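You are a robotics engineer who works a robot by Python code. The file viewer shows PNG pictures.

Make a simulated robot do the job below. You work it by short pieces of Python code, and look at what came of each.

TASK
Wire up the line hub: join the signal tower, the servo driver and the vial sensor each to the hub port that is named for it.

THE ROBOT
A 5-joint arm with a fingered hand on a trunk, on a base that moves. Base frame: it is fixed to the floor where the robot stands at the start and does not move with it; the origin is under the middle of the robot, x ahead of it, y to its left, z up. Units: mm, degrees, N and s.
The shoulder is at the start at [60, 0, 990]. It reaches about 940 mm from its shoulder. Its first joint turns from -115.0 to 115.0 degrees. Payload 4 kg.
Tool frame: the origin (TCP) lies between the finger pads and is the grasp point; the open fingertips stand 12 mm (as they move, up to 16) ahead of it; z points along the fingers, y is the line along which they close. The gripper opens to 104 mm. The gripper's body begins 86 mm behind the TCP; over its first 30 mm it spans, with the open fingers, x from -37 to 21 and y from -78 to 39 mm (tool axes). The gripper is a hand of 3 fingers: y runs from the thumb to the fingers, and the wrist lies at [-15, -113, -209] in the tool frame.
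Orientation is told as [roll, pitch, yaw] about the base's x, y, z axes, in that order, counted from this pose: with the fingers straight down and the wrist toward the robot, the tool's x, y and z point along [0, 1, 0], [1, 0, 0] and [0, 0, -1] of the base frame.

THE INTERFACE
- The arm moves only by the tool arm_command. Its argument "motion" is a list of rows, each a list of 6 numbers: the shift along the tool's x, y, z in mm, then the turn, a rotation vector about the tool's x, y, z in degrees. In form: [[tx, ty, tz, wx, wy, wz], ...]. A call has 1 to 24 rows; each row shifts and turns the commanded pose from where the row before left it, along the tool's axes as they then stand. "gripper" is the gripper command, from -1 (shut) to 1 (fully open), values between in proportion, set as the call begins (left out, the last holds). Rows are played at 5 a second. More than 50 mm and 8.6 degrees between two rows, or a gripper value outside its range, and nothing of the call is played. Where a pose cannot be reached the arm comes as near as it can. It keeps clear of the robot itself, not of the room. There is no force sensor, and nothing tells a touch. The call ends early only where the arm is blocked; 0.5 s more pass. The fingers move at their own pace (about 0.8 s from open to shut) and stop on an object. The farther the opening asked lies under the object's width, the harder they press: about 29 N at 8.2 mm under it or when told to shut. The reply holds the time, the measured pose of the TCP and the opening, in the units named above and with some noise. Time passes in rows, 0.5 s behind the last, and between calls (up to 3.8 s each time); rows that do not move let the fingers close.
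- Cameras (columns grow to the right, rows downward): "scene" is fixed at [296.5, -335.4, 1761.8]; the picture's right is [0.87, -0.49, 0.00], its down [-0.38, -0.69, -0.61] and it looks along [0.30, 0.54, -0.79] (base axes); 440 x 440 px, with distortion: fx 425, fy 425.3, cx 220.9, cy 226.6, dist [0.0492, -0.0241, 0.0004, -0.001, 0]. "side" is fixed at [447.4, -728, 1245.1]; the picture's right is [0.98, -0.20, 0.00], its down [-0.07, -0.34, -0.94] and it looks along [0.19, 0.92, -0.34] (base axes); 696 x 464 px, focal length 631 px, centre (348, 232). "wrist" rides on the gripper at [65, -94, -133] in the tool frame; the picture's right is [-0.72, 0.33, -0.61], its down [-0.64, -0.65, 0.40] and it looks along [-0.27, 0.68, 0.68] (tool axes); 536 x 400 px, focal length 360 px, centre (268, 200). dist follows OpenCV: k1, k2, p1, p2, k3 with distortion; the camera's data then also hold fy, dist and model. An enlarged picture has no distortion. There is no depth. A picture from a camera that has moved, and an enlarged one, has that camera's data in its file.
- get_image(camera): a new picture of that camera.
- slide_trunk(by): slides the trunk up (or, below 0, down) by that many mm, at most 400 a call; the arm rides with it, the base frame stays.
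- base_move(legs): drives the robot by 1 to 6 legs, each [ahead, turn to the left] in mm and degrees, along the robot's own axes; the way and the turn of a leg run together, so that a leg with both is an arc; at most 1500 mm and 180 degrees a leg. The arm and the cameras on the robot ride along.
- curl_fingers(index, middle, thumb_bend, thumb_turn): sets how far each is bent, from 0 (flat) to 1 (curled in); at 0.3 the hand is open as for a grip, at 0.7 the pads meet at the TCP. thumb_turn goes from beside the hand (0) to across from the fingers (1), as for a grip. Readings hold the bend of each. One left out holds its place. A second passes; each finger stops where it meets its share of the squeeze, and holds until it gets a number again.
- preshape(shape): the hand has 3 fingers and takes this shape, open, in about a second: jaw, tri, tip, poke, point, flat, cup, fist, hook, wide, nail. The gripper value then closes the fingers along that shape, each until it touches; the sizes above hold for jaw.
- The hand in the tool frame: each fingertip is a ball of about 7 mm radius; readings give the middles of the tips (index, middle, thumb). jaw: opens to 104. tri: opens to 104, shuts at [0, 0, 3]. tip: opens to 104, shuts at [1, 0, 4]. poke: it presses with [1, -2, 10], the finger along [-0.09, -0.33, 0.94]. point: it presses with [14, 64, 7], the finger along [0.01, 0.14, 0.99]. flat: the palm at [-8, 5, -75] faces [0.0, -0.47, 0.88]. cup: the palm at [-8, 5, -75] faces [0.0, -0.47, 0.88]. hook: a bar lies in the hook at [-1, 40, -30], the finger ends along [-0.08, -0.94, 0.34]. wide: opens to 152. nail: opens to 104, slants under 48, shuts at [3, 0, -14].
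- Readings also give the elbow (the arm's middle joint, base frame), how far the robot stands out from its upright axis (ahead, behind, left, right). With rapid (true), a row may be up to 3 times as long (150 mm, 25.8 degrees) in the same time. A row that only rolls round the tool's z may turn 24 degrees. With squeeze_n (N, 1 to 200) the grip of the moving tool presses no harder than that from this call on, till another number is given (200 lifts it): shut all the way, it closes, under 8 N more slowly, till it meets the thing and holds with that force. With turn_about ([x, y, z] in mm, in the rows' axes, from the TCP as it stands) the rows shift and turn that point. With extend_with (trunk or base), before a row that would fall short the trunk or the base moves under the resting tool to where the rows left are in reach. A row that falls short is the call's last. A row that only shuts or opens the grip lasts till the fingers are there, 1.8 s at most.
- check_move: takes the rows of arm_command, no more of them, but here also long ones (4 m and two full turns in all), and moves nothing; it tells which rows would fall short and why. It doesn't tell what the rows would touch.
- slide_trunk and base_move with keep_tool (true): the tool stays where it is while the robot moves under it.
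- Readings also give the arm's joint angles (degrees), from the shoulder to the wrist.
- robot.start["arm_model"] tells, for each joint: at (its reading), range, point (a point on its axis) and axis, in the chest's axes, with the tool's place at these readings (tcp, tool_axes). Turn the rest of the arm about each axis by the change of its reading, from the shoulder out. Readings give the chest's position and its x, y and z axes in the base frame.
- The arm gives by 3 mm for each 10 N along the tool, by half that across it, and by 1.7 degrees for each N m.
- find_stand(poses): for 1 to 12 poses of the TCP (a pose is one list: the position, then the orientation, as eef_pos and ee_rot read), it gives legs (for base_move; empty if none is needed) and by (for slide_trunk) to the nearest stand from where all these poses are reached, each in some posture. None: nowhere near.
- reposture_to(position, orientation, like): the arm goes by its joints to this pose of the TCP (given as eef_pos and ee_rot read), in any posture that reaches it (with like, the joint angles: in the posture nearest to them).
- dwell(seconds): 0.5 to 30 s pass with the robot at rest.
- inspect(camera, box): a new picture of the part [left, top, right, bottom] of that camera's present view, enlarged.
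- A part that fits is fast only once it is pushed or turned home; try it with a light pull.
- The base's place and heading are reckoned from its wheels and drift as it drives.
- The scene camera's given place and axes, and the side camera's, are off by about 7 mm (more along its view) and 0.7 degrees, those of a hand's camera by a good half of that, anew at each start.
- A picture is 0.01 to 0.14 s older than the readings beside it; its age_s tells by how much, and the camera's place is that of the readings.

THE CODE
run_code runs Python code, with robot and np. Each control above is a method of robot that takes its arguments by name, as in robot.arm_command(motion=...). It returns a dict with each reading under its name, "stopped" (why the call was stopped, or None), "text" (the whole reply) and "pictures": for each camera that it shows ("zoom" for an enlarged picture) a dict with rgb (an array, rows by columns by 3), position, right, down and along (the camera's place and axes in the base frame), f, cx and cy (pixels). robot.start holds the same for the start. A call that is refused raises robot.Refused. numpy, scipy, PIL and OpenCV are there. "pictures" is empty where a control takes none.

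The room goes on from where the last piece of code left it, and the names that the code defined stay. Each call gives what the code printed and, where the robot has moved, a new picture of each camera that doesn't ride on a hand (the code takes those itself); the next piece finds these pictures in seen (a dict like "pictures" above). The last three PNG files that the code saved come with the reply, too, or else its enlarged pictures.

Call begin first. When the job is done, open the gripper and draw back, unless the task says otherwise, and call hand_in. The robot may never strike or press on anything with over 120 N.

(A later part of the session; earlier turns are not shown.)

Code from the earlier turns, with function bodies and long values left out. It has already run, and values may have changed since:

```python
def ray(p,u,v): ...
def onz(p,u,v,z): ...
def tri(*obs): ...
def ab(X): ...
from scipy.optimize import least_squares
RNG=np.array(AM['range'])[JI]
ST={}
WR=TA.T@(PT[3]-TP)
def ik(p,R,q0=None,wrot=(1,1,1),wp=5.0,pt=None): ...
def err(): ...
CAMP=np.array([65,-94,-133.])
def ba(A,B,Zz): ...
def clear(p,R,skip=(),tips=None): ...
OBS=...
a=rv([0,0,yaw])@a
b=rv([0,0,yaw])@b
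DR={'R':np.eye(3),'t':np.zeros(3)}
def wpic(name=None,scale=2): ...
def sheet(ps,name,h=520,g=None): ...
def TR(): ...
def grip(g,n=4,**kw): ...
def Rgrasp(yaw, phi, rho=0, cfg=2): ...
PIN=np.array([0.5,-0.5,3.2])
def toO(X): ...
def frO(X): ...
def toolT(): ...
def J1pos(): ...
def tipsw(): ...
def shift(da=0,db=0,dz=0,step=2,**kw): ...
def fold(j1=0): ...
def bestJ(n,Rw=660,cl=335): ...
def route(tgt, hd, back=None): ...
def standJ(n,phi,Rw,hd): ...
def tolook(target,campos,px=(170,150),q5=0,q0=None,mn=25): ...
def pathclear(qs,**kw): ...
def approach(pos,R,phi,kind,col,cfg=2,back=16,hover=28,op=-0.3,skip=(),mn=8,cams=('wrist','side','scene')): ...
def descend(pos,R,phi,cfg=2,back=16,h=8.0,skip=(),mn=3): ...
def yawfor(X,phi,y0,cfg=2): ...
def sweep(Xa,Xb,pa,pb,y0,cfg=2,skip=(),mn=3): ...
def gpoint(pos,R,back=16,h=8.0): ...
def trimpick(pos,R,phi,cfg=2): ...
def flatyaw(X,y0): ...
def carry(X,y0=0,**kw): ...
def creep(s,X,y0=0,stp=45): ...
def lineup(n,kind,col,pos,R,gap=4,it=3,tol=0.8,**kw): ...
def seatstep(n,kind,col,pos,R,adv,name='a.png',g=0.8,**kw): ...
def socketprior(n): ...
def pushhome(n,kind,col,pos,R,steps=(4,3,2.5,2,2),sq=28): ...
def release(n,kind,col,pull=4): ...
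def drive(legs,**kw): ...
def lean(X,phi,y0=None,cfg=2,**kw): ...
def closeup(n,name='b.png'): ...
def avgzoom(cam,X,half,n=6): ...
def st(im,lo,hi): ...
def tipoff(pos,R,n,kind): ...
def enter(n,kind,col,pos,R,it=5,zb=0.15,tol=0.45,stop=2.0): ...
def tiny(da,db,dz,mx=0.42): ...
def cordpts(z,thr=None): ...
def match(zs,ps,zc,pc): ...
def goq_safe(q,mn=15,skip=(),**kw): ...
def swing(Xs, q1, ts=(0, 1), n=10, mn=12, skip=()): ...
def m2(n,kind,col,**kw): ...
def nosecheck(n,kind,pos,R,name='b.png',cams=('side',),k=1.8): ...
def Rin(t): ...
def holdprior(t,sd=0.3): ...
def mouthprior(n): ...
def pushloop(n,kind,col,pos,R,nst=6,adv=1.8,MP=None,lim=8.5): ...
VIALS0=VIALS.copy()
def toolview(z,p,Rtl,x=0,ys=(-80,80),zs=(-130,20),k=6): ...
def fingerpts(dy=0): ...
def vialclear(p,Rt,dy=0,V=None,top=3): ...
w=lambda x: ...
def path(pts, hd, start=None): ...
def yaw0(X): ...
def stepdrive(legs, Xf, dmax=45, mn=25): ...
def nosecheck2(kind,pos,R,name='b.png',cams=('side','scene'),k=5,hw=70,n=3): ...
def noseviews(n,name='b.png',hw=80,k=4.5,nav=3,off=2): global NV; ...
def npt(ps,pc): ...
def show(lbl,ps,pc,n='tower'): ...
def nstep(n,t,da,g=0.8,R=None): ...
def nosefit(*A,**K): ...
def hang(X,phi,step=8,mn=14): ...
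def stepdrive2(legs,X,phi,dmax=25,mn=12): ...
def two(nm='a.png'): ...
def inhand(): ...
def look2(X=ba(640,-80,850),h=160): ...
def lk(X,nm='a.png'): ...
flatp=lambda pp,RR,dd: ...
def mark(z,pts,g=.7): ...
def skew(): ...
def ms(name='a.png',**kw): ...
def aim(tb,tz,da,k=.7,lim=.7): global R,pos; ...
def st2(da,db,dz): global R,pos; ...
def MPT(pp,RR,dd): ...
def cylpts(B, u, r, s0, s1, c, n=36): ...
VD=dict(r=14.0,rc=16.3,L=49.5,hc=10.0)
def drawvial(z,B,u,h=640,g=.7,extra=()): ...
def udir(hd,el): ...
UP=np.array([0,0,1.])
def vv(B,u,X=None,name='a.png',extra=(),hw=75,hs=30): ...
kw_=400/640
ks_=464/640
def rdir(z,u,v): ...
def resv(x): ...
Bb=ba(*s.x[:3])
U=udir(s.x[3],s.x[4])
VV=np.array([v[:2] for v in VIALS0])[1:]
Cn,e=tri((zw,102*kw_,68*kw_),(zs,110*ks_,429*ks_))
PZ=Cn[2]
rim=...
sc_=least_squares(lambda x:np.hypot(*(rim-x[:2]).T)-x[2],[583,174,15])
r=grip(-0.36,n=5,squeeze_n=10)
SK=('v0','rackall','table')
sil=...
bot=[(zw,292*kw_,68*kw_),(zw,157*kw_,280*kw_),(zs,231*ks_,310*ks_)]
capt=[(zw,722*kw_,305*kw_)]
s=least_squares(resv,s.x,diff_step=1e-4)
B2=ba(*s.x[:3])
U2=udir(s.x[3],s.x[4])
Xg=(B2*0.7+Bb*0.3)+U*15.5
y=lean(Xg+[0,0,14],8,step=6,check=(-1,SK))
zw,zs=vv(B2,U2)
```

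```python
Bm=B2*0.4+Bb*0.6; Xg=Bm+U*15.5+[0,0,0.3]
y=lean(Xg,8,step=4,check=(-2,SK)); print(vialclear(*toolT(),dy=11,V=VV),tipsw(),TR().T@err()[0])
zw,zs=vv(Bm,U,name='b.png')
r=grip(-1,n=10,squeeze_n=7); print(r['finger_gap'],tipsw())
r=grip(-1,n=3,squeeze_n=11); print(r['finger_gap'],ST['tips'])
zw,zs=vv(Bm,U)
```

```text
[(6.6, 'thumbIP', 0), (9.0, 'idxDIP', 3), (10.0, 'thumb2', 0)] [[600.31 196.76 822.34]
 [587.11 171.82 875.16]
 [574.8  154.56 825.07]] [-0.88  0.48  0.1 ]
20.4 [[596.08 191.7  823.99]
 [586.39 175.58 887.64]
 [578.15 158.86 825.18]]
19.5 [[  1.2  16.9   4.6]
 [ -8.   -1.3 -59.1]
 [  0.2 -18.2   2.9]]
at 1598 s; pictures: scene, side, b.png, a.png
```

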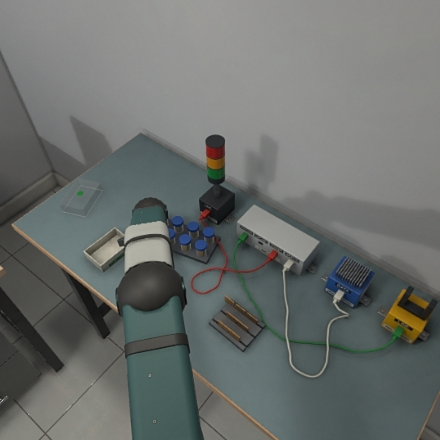

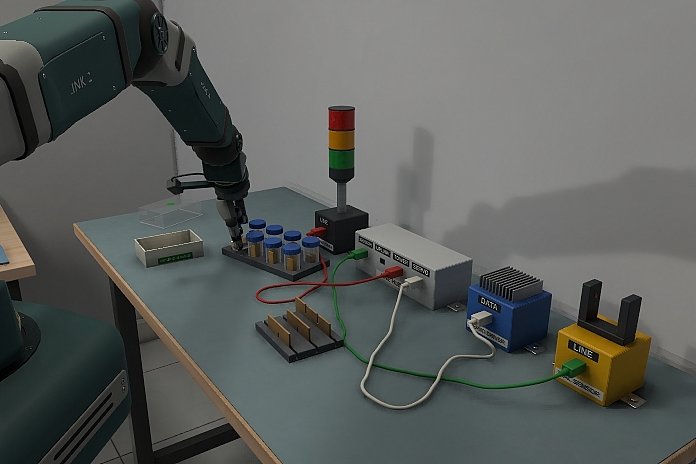

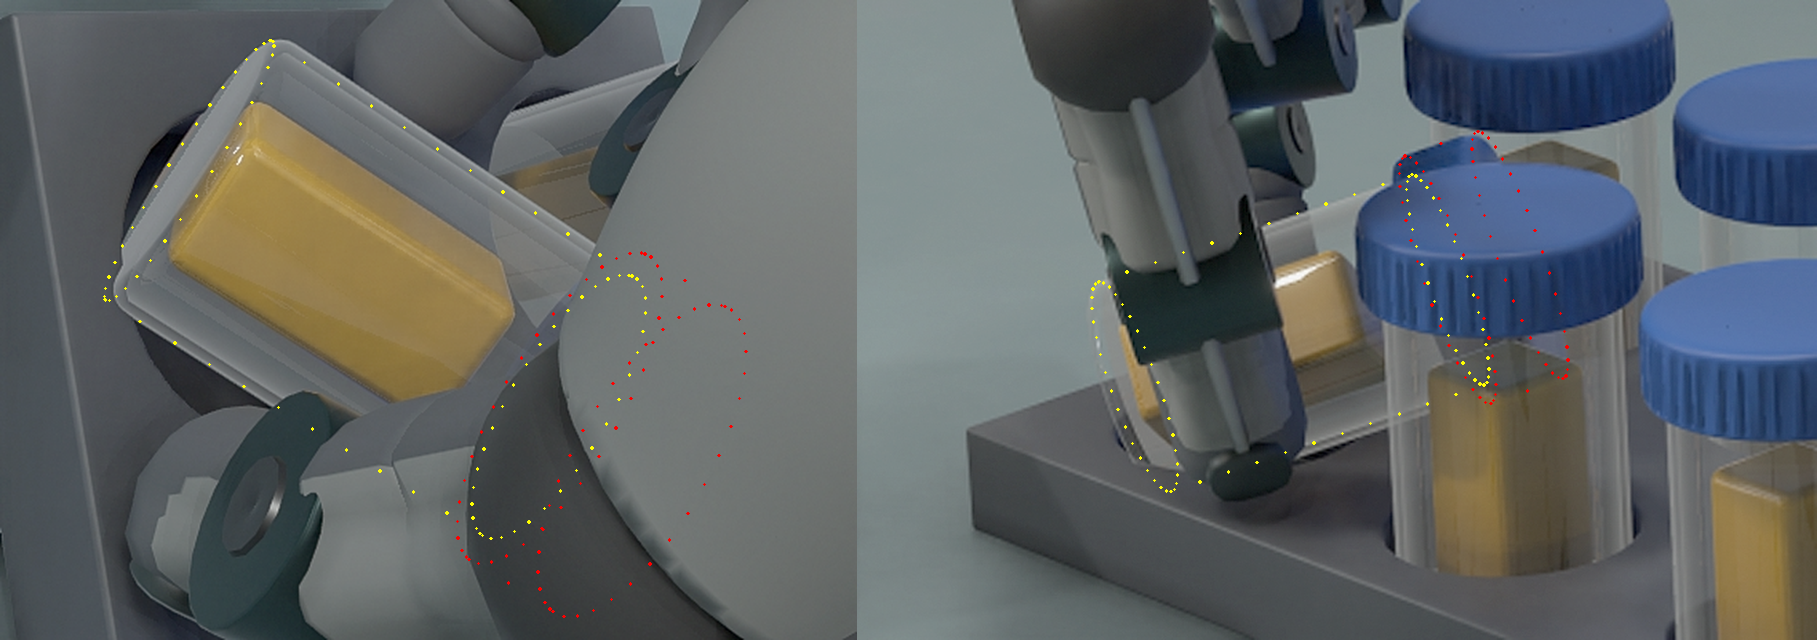

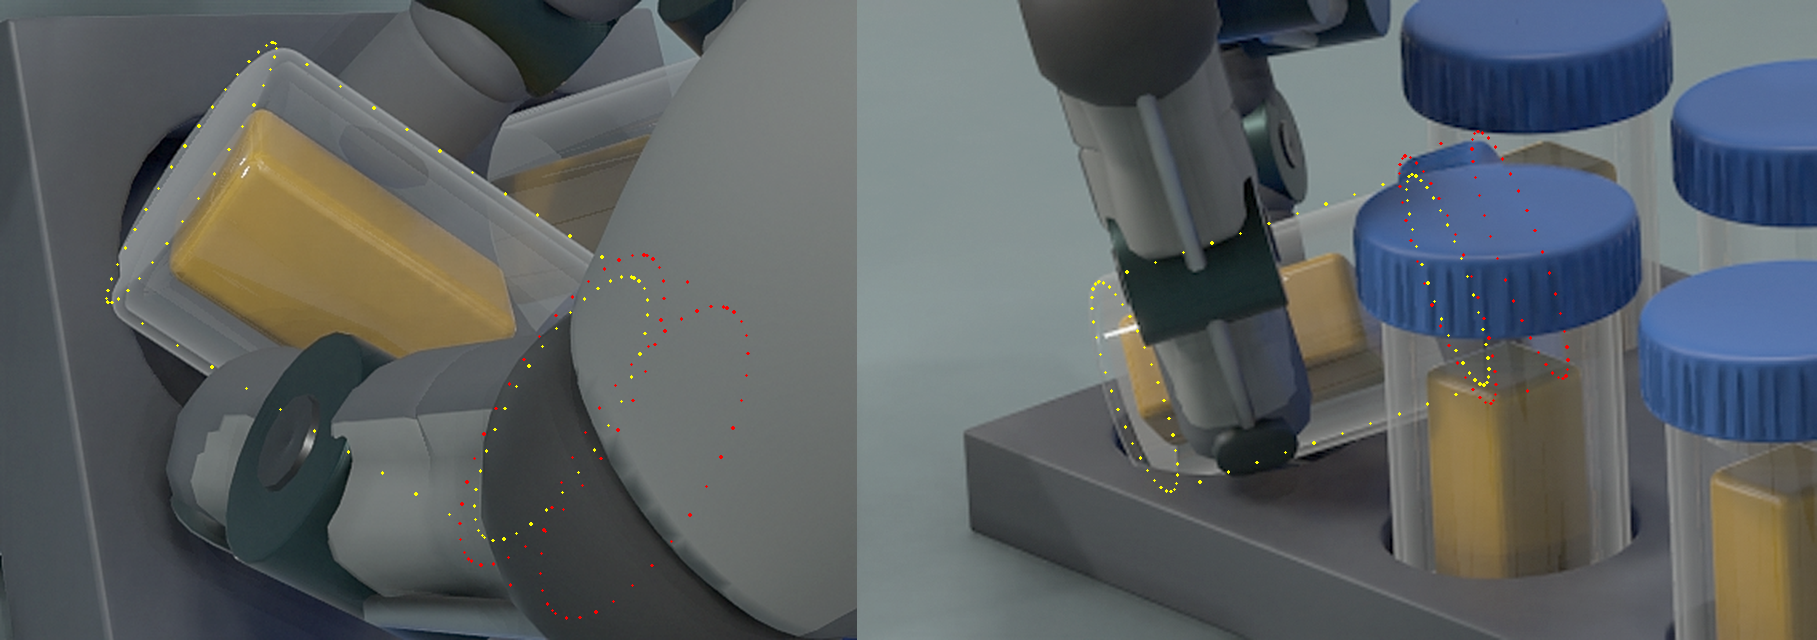

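```python
uh=udir(-29.7,0)
p,Rt=toolT(); VH=dict(B=Rt.T@(Bm-p),u=Rt.T@U)
def vheld():
    p,Rt=toolT(); return p+Rt@VH['B'],Rt@VH['u']
lean(Xg+[0,0,9],8,step=3,check=(-2,SK)); zw,zs=vv(*vheld(),name='b.png')
lean(Xg+[0,0,16]-uh*16,8,step=4,check=(-2,SK)); lean(Xg+[0,0,45]-uh*30,8,step=7,check=(-2,SK))
print(ST['r']['finger_gap']); zw,zs=vv(*vheld(),hs=42)
```

```text
19.4
at 1601 s; pictures: scene, side, b.png, a.png
```

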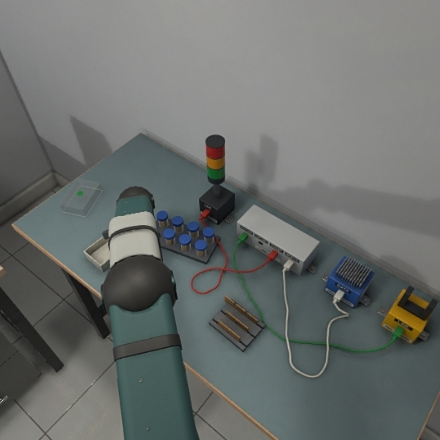

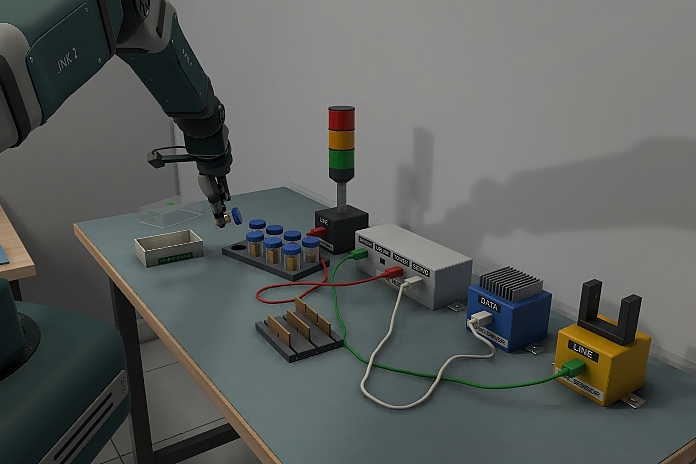

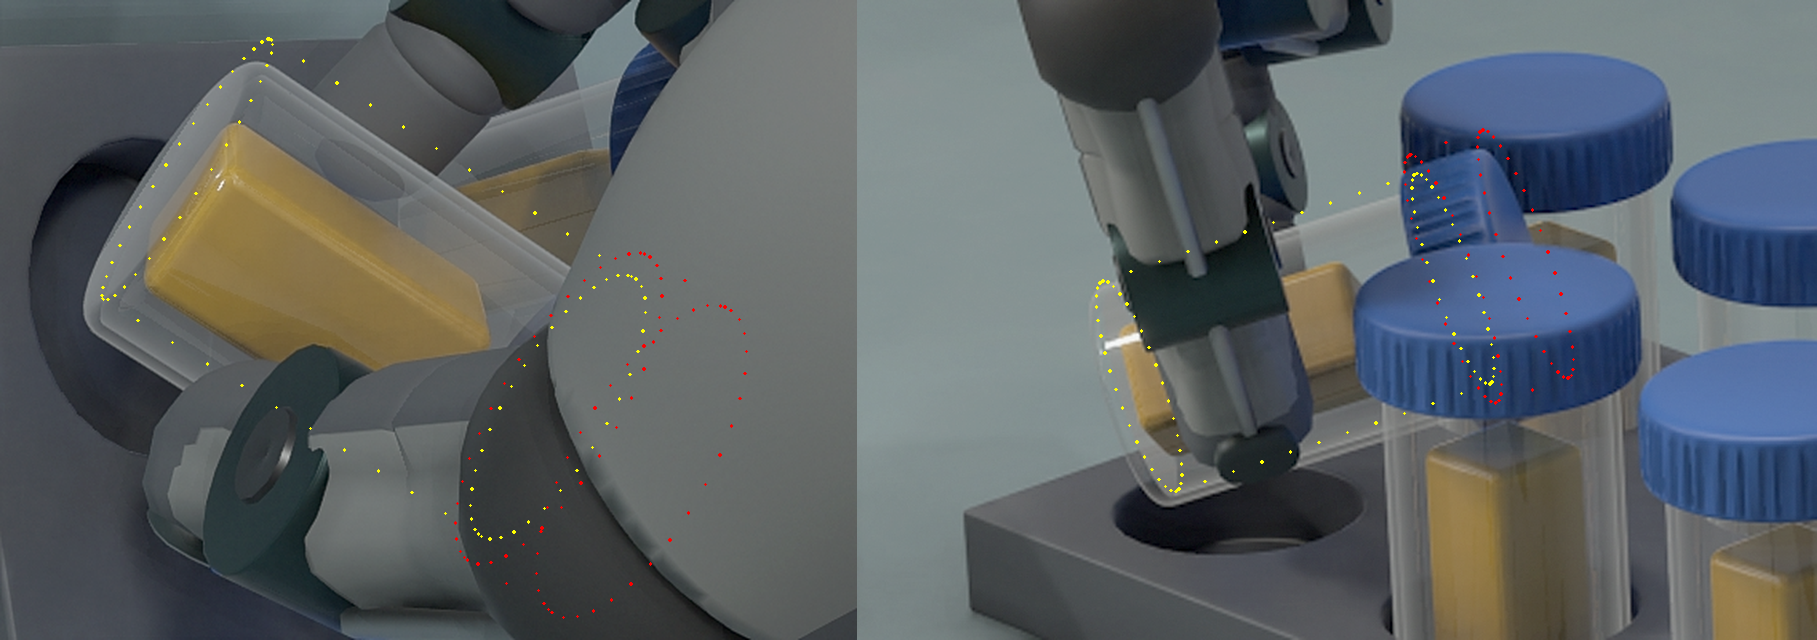

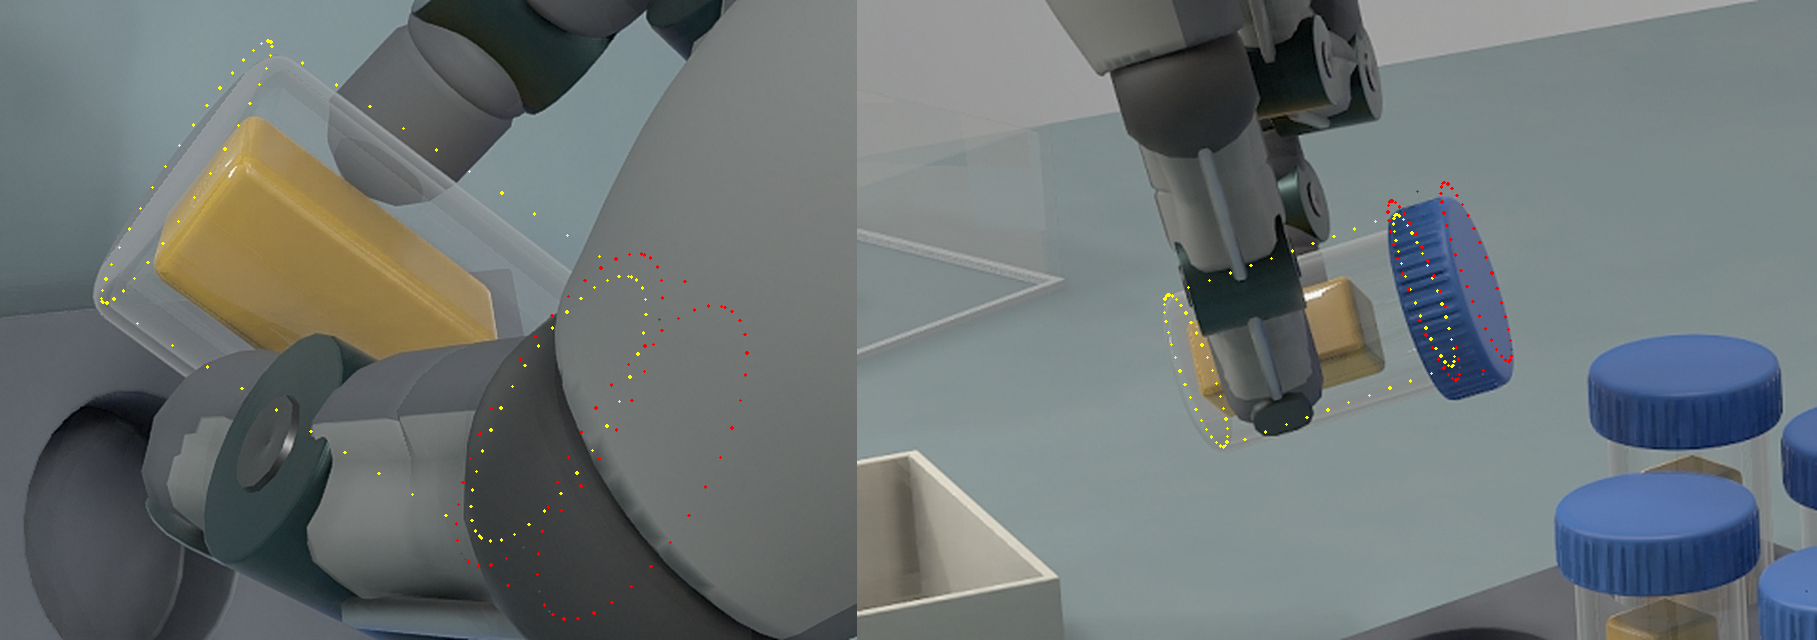

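```python
del OBS['v0']
lean(ba(490,120,868),8,step=15,check=(8,()))
y=lean(ba(482,112,824),8,step=8,check=(5,())); print(y)
zw,zs=vv(*vheld(),hs=42,name='b.png')
lean(ba(482,112,816.5),8,step=2,check=(2,()))
grip(-1,n=4,squeeze_n=3)
lean(ba(482,112,815.0),8,step=2,check=(2,()))
B_,u_=vheld(); hd=np.degrees(np.arctan2(u_@b,u_@a)); ul=udir(hd,3); p,Rt=toolT(); Bl=p+Rt@PIN-ul*15.5; Bl[2]=814.0
zw,zs=vv(Bl,ul,hs=36); print(hd,ST['r']['finger_gap'],TR().T@err()[0])
```

```text
-26.57621752990833
-26.124578585482862 18.6 [ 0.51 -0.86  0.4 ]
at 1608 s; pictures: scene, side, b.png, a.png
```

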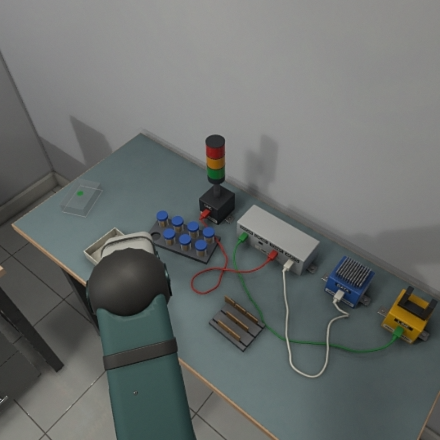

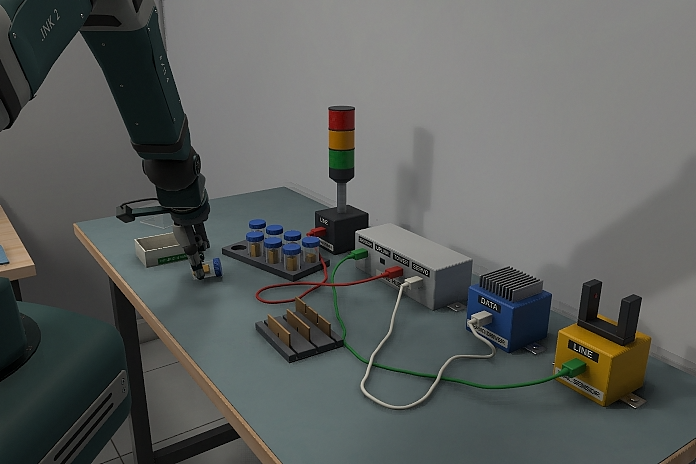

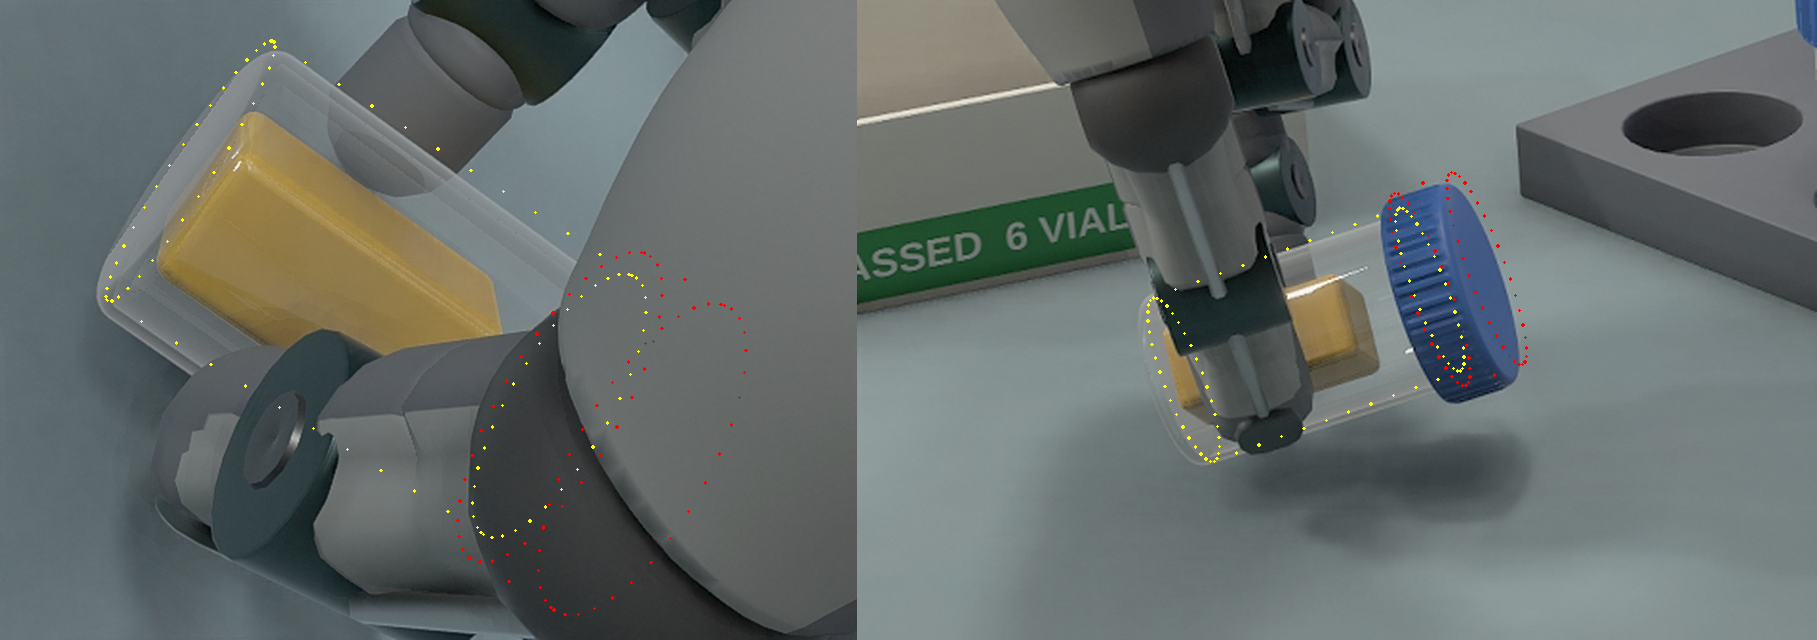

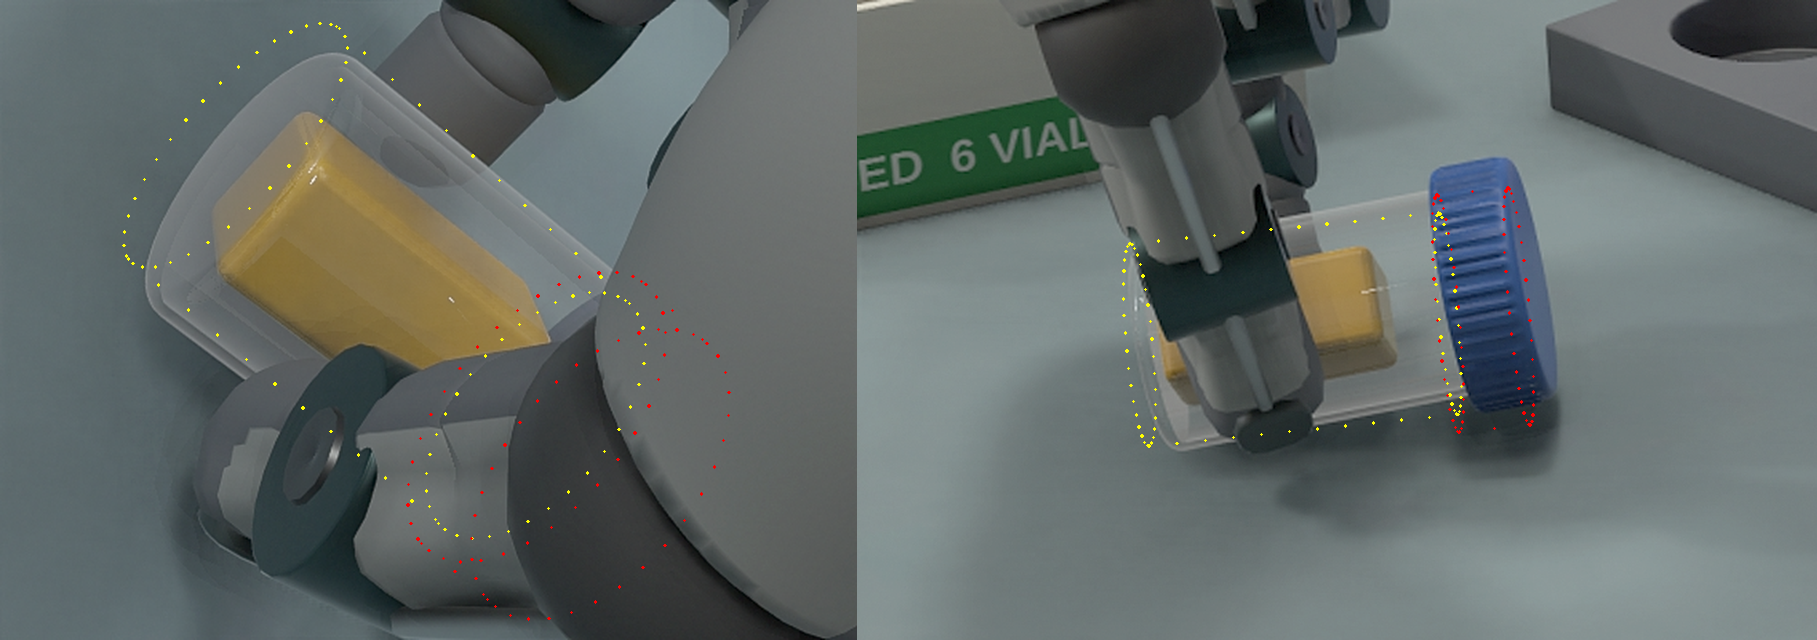

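```python
grip(-1,n=5,squeeze_n=1)
r=grip(-0.24,n=7,squeeze_n=6); print(r['finger_gap'],ST['tips'])
Bl=Bl+ul*2
zw,zs=vv(Bl,ul,hs=36); print(tipsw())
```

```text
40.3 [[  0.1  27.    3.5]
 [ -9.5  -4.  -46.8]
 [ -0.2 -28.1   2.7]]
[[495.   135.57 814.22]
 [483.27 106.77 865.37]
 [470.48  86.22 815.06]]
at 1611 s; pictures: scene, side, a.png
```

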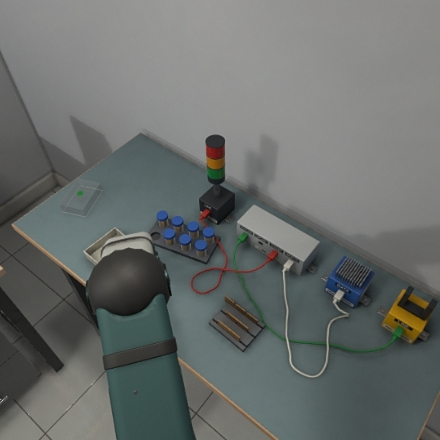

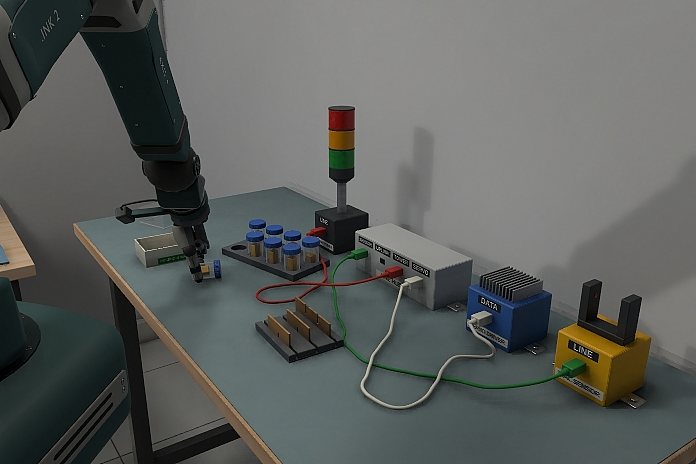

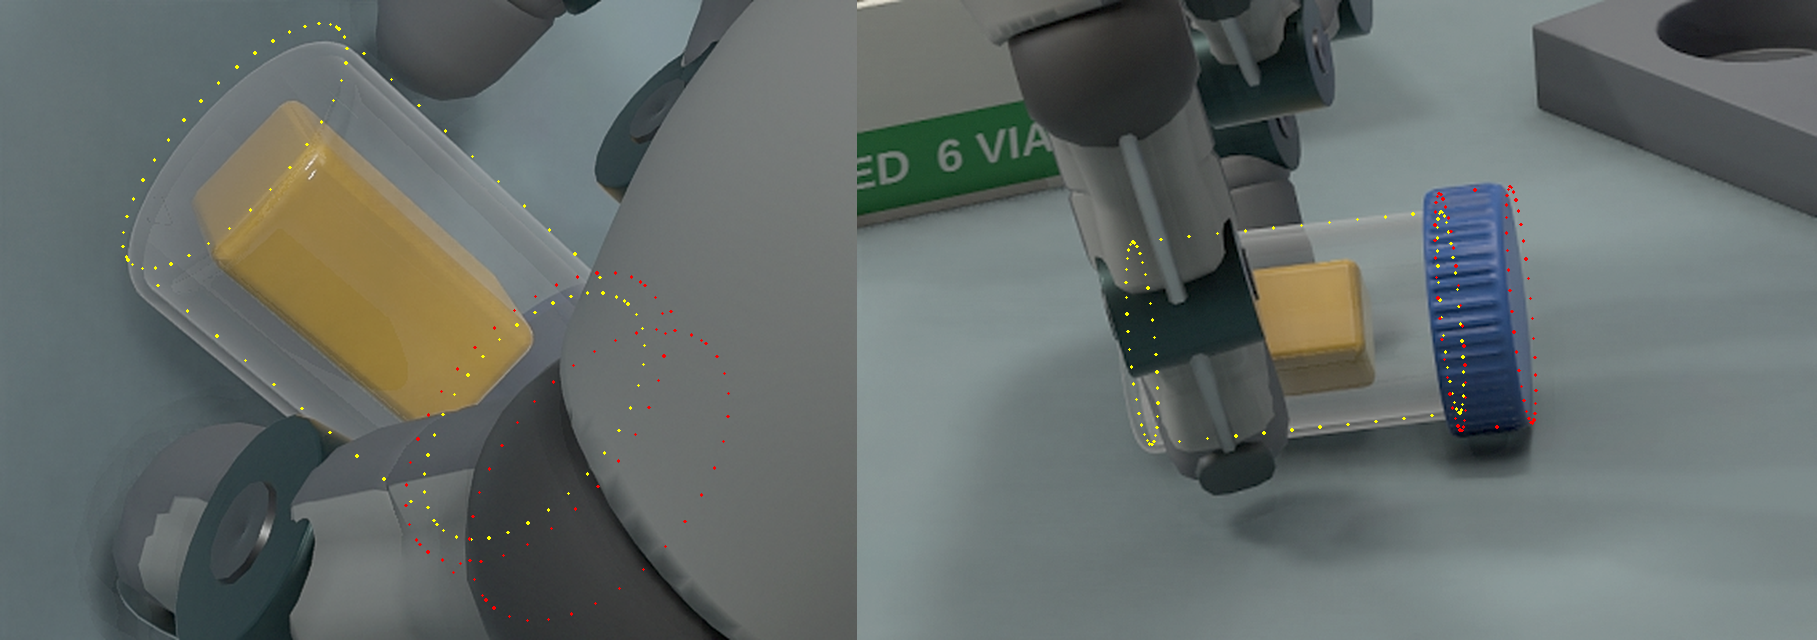

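```python
lat=np.cross([0,0,1.],ul); lat/=np.linalg.norm(lat)
Bl=Bl-ul*0.8-lat*0.8
Xc=Bl+ul*43.5; Xc[2]=816.2
y=lean(Xc,9.5,step=5,check=(2,())); print(y,TR().T@err()[0])
zw,zs=vv(Bl,ul,X=Xc,hs=36); 
Tw=tipsw(); print([(ba(*t)-Bl)@ul for t in Tw[[0,2]]],[(ba(*t)-Bl)@lat for t in Tw[[0,2]]],Tw[[0,2],2])
```

```text
-27.220347411336085 [ 0.19  1.22 -1.  ]
[np.float64(43.833266642422416), np.float64(42.905750466360956)] [np.float64(29.307724424719417), np.float64(-25.780501410739525)] [814.34 815.37]
at 1613 s; pictures: scene, side, a.png
```

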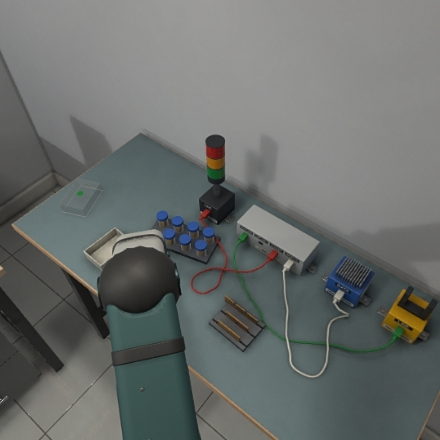

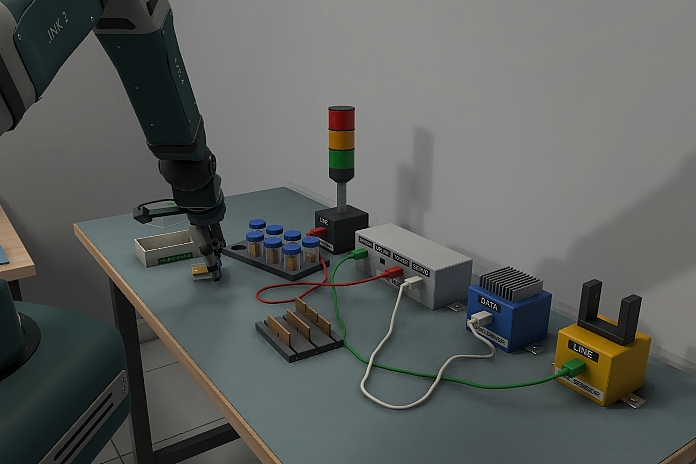

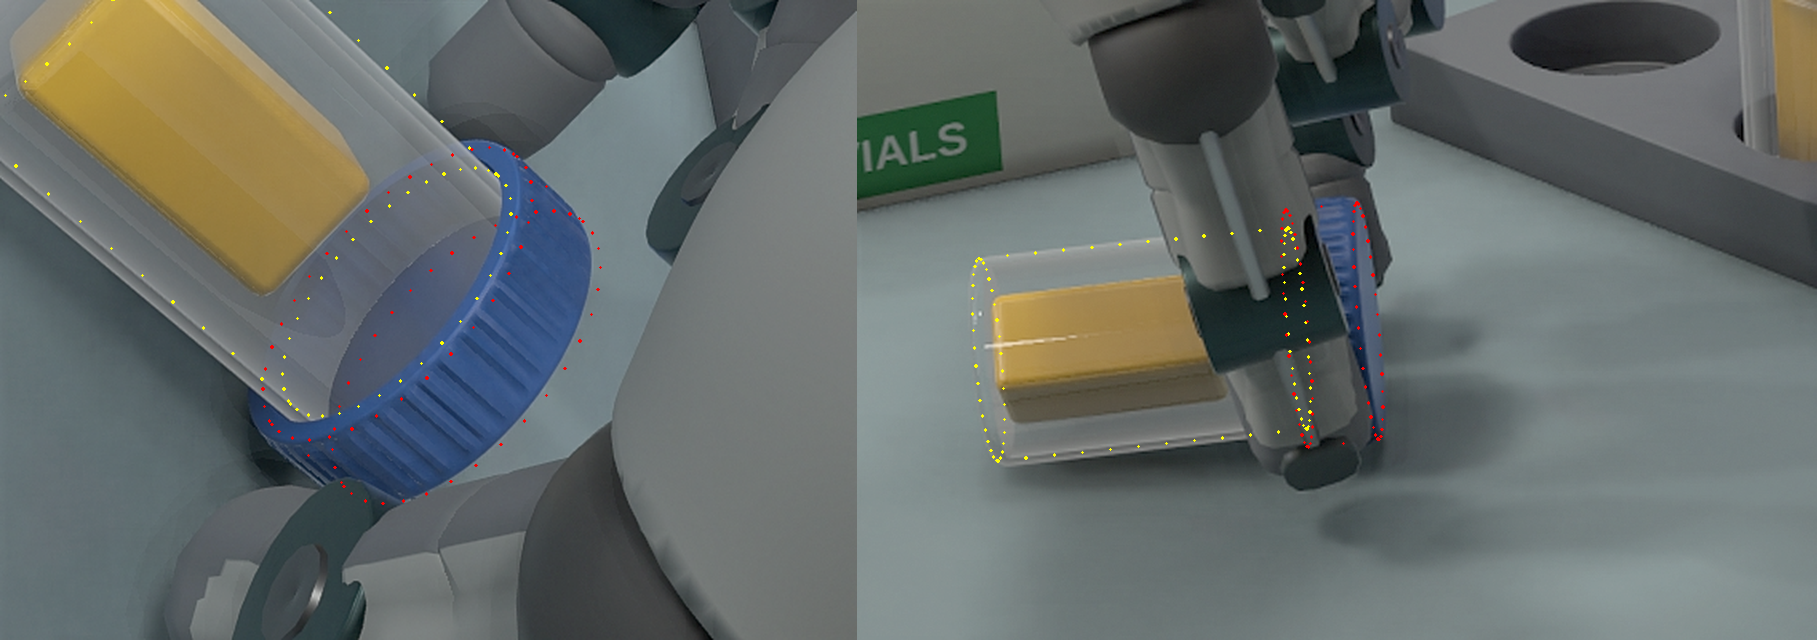

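```python
VD.update(rc=16,L=49,hc=10.5)
Xc=Xc-lat*1.3+[0,0,0.8]
y=lean(Xc,10,step=3,check=(2,()))
r=grip(-1,n=10,squeeze_n=5); print(r['finger_gap'],ST['tips'])
uh=udir(np.degrees(np.arctan2(ul@b,ul@a)),0); E=Bl.copy(); E[2]=801.0; E=E+uh*0.7
rad=np.hypot((Xc-E)@uh,Xc[2]-801); a0=np.degrees(np.arctan2(Xc[2]-801,(Xc-E)@uh)); print(rad,a0)
def arc(th,dr=0): return E+(rad+dr)*(uh*np.cos(np.radians(th))+UP*np.sin(np.radians(th)))+lat*((Xc-E)@lat)
for th in (30,42,54): lean(arc(th,0.3),10,step=3,check=(2,()),bl=0,hold=0)
el=54-16.6; uu=udir(np.degrees(np.arctan2(ul@b,ul@a)),el); Bn=E+13*(UP*np.cos(np.radians(el))-uh*np.sin(np.radians(el)))
zw,zs=vv(Bn,uu,hs=36); print(ST['r']['finger_gap'])
```

```text
24.6 [[  0.2  20.3   3.5]
 [ -9.1  -3.7 -56.6]
 [  0.3 -21.7   3. ]]
45.63705171884745 20.523548538745853
24.5
at 1620 s; pictures: scene, side, a.png
```

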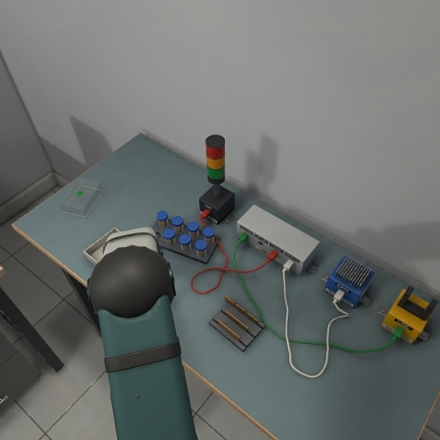

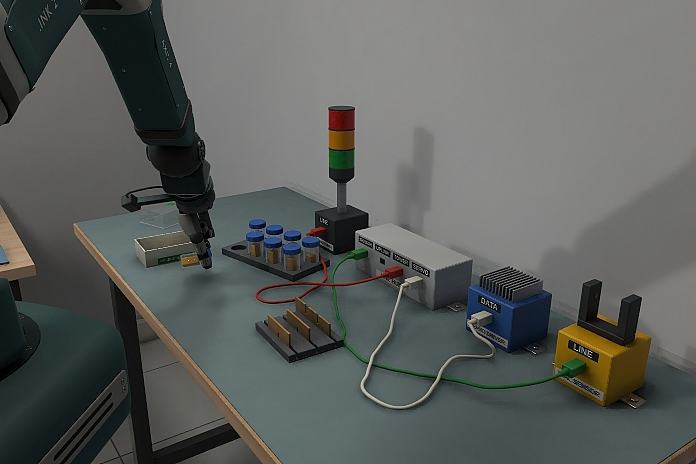

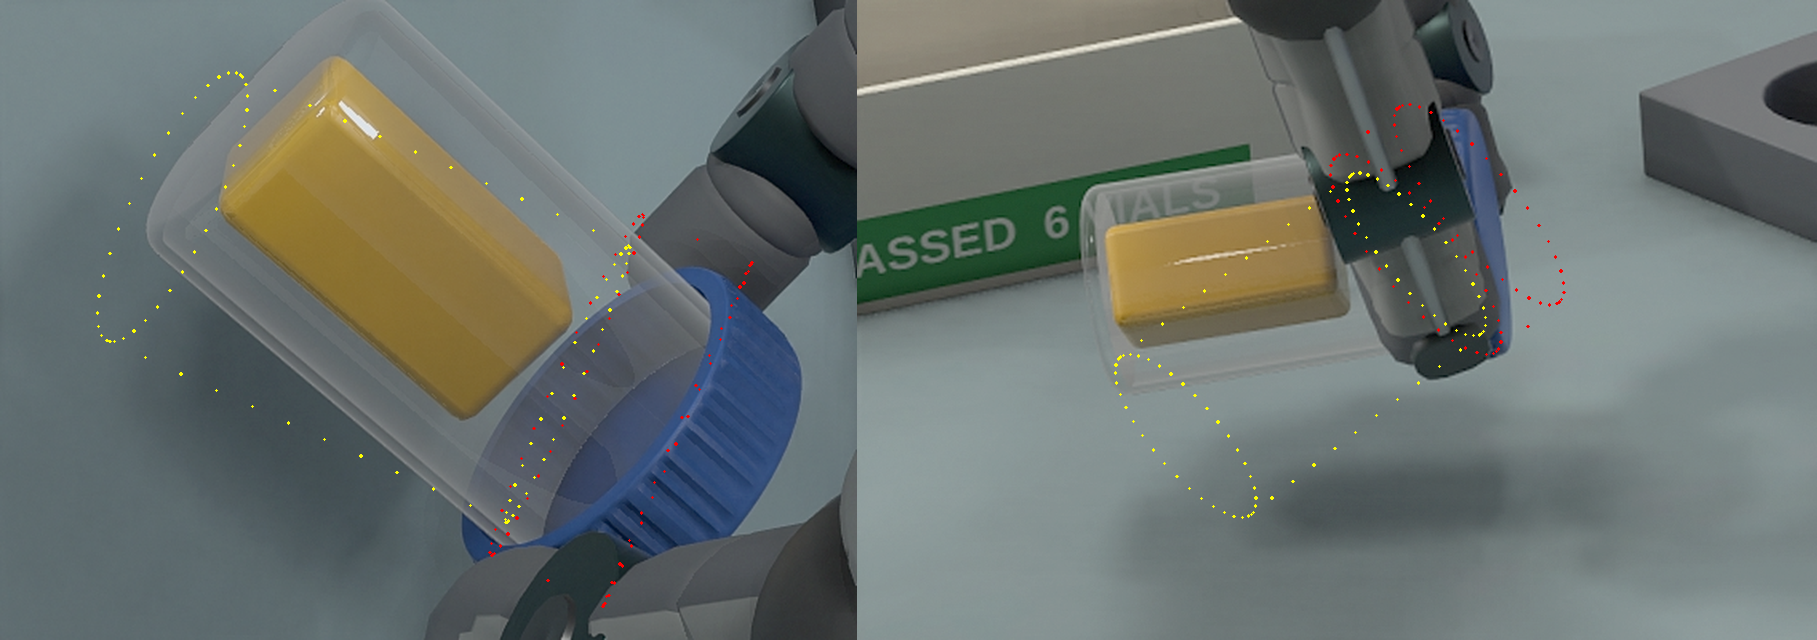

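```python
r=grip(-1,n=10,squeeze_n=1.5); print(r['finger_gap'],ST['tips'])
zw,zs=vv(Bn,uu,hs=36)
```

```text
28.3 [[ -0.5  20.8   4.1]
 [ -8.6  -4.3 -49.8]
 [  0.1 -22.5   3.8]]
at 1622 s; pictures: scene, side, a.png
```

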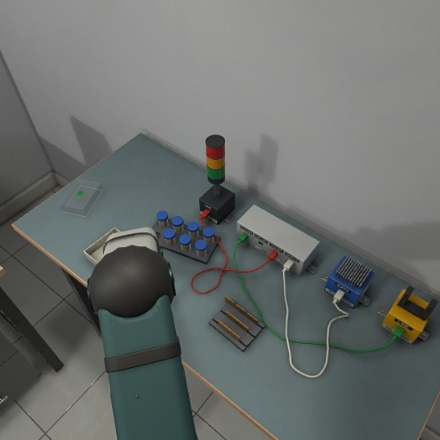

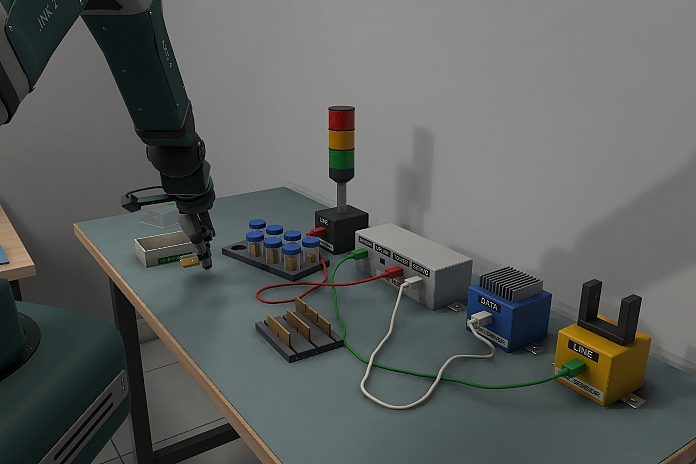

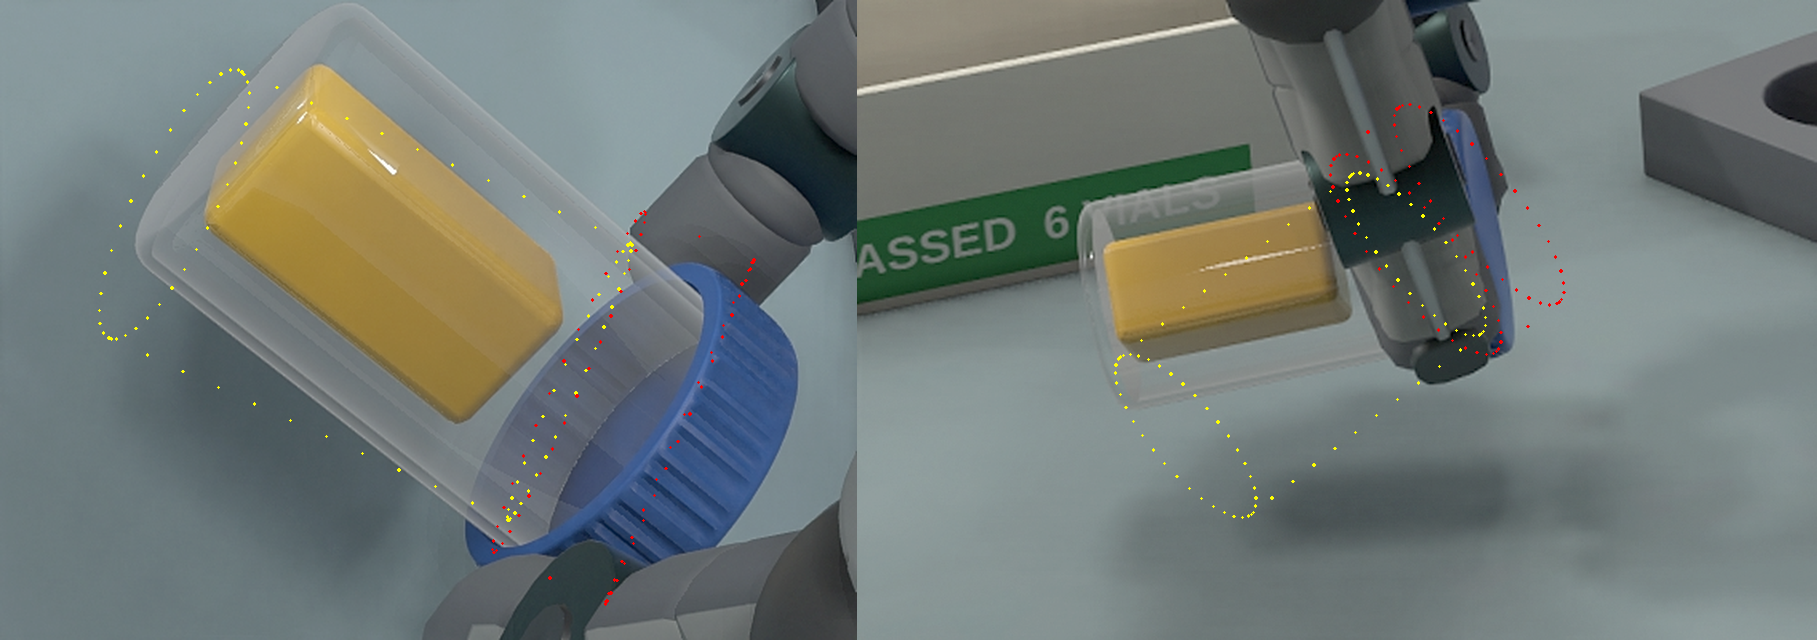

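```python
r=grip(-1,n=4,squeeze_n=6); print(r['finger_gap']); print(RNG)
X=ba(468,112,846); q=ST['q']
for ph in (30,50,65,75,80,85,90):
    J=frO(J1pos()); v=X-J; Hh=np.degrees(np.arctan2(v@b,v@a)); gm=np.degrees(np.arctan2(0.6018,0.7986*np.sin(np.radians(ph))))
    y=yawfor(X,ph,Hh-gm); Rg=Rgrasp(y,ph); q,e1,e2=ik(toO(X),DR['R']@Rg,q0=q,pt=PIN); pp=X-Rg@PIN
    print(ph,'%.1f'%y,q,e2,clear(pp,Rg),'cam',ab(pp+Rg@CAMP),'wr',ab(pp+Rg@WR))
```

```text
28.5
[[-112.  112.]
 [ -18.  155.]
 [   2.  147.]
 [-115.  115.]
 [-172.  172.]]
30 -0.5 [ -9.5   49.17 101.97 -17.39 -43.81] [0. 0. 0.] (37.3, 'tip0', 'table') cam [343.2   19.62 931.7 ] wr [ 374.27   -0.2  1037.7 ]
50 12.5 [-10.57  51.85 108.92 -39.88 -63.2 ] [0. 0. 0.] (37.5, 'tip0', 'table') cam [345.8  -10.75 884.14] wr [343.29 -31.32 994.43]
65 17.7 [-11.07  57.17 111.   -58.45 -74.32] [0. 0. 0.] (24.3, 'cam', 'table') cam [352.95 -22.97 845.1 ] wr [325.38 -52.31 949.86]
75 19.8 [-11.31  62.1  110.24 -70.42 -80.84] [0. 0. 0.] (-2.8, 'cam', 'table') cam [360.09 -26.12 818.95] wr [316.96 -62.39 916.  ]
80 20.4 [-11.41  64.87 109.18 -76.07 -83.94] [0. 0. 0.] (-16.2, 'cam', 'table') cam [364.37 -26.29 806.13] wr [313.9  -65.91 898.2 ]
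85 20.8 [-11.5   67.77 107.65 -81.43 -86.98] [0. 0. 0.] (-22.0, 'cam', 'table') cam [369.12 -25.6  793.62] wr [311.65 -68.34 880.01]
90 21.0 [-11.58  70.78 105.68 -86.45 -90.  ] [0.   0.   0.01] (-22.0, 'cam', 'table') cam [374.33 -24.08 781.5 ] wr [310.21 -69.62 861.56]
at 1623 s; pictures: scene, side
```

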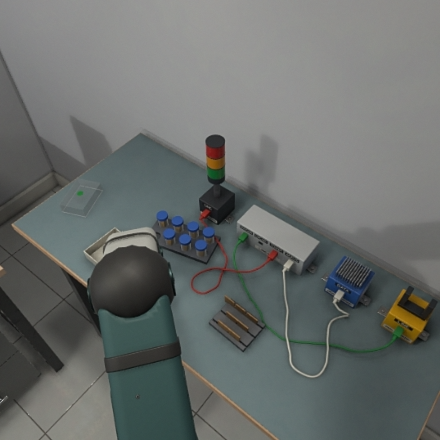

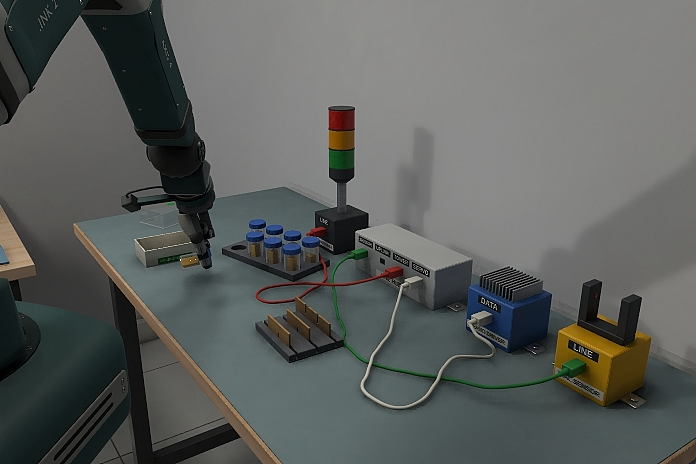

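```python
lean(ba(492,110,864),10,step=6,check=(5,()))
y=lean(ba(492,110,858),66,step=6,astep=4,check=(12,())); print(y,ST['q'],ST['r']['finger_gap'])
p,Rt=toolT(); Xp=p+Rt@PIN; uu=udir(y,64); Bn=Xp-uu*43.5
zw,zs=vv(Bn,uu,hs=36); wpic('b.png')
```

```text
16.088855388403267 [ -9.1  56.2 109.8 -57.  -75. ] 28.5
at 1629 s; pictures: scene, side, a.png, b.png
```

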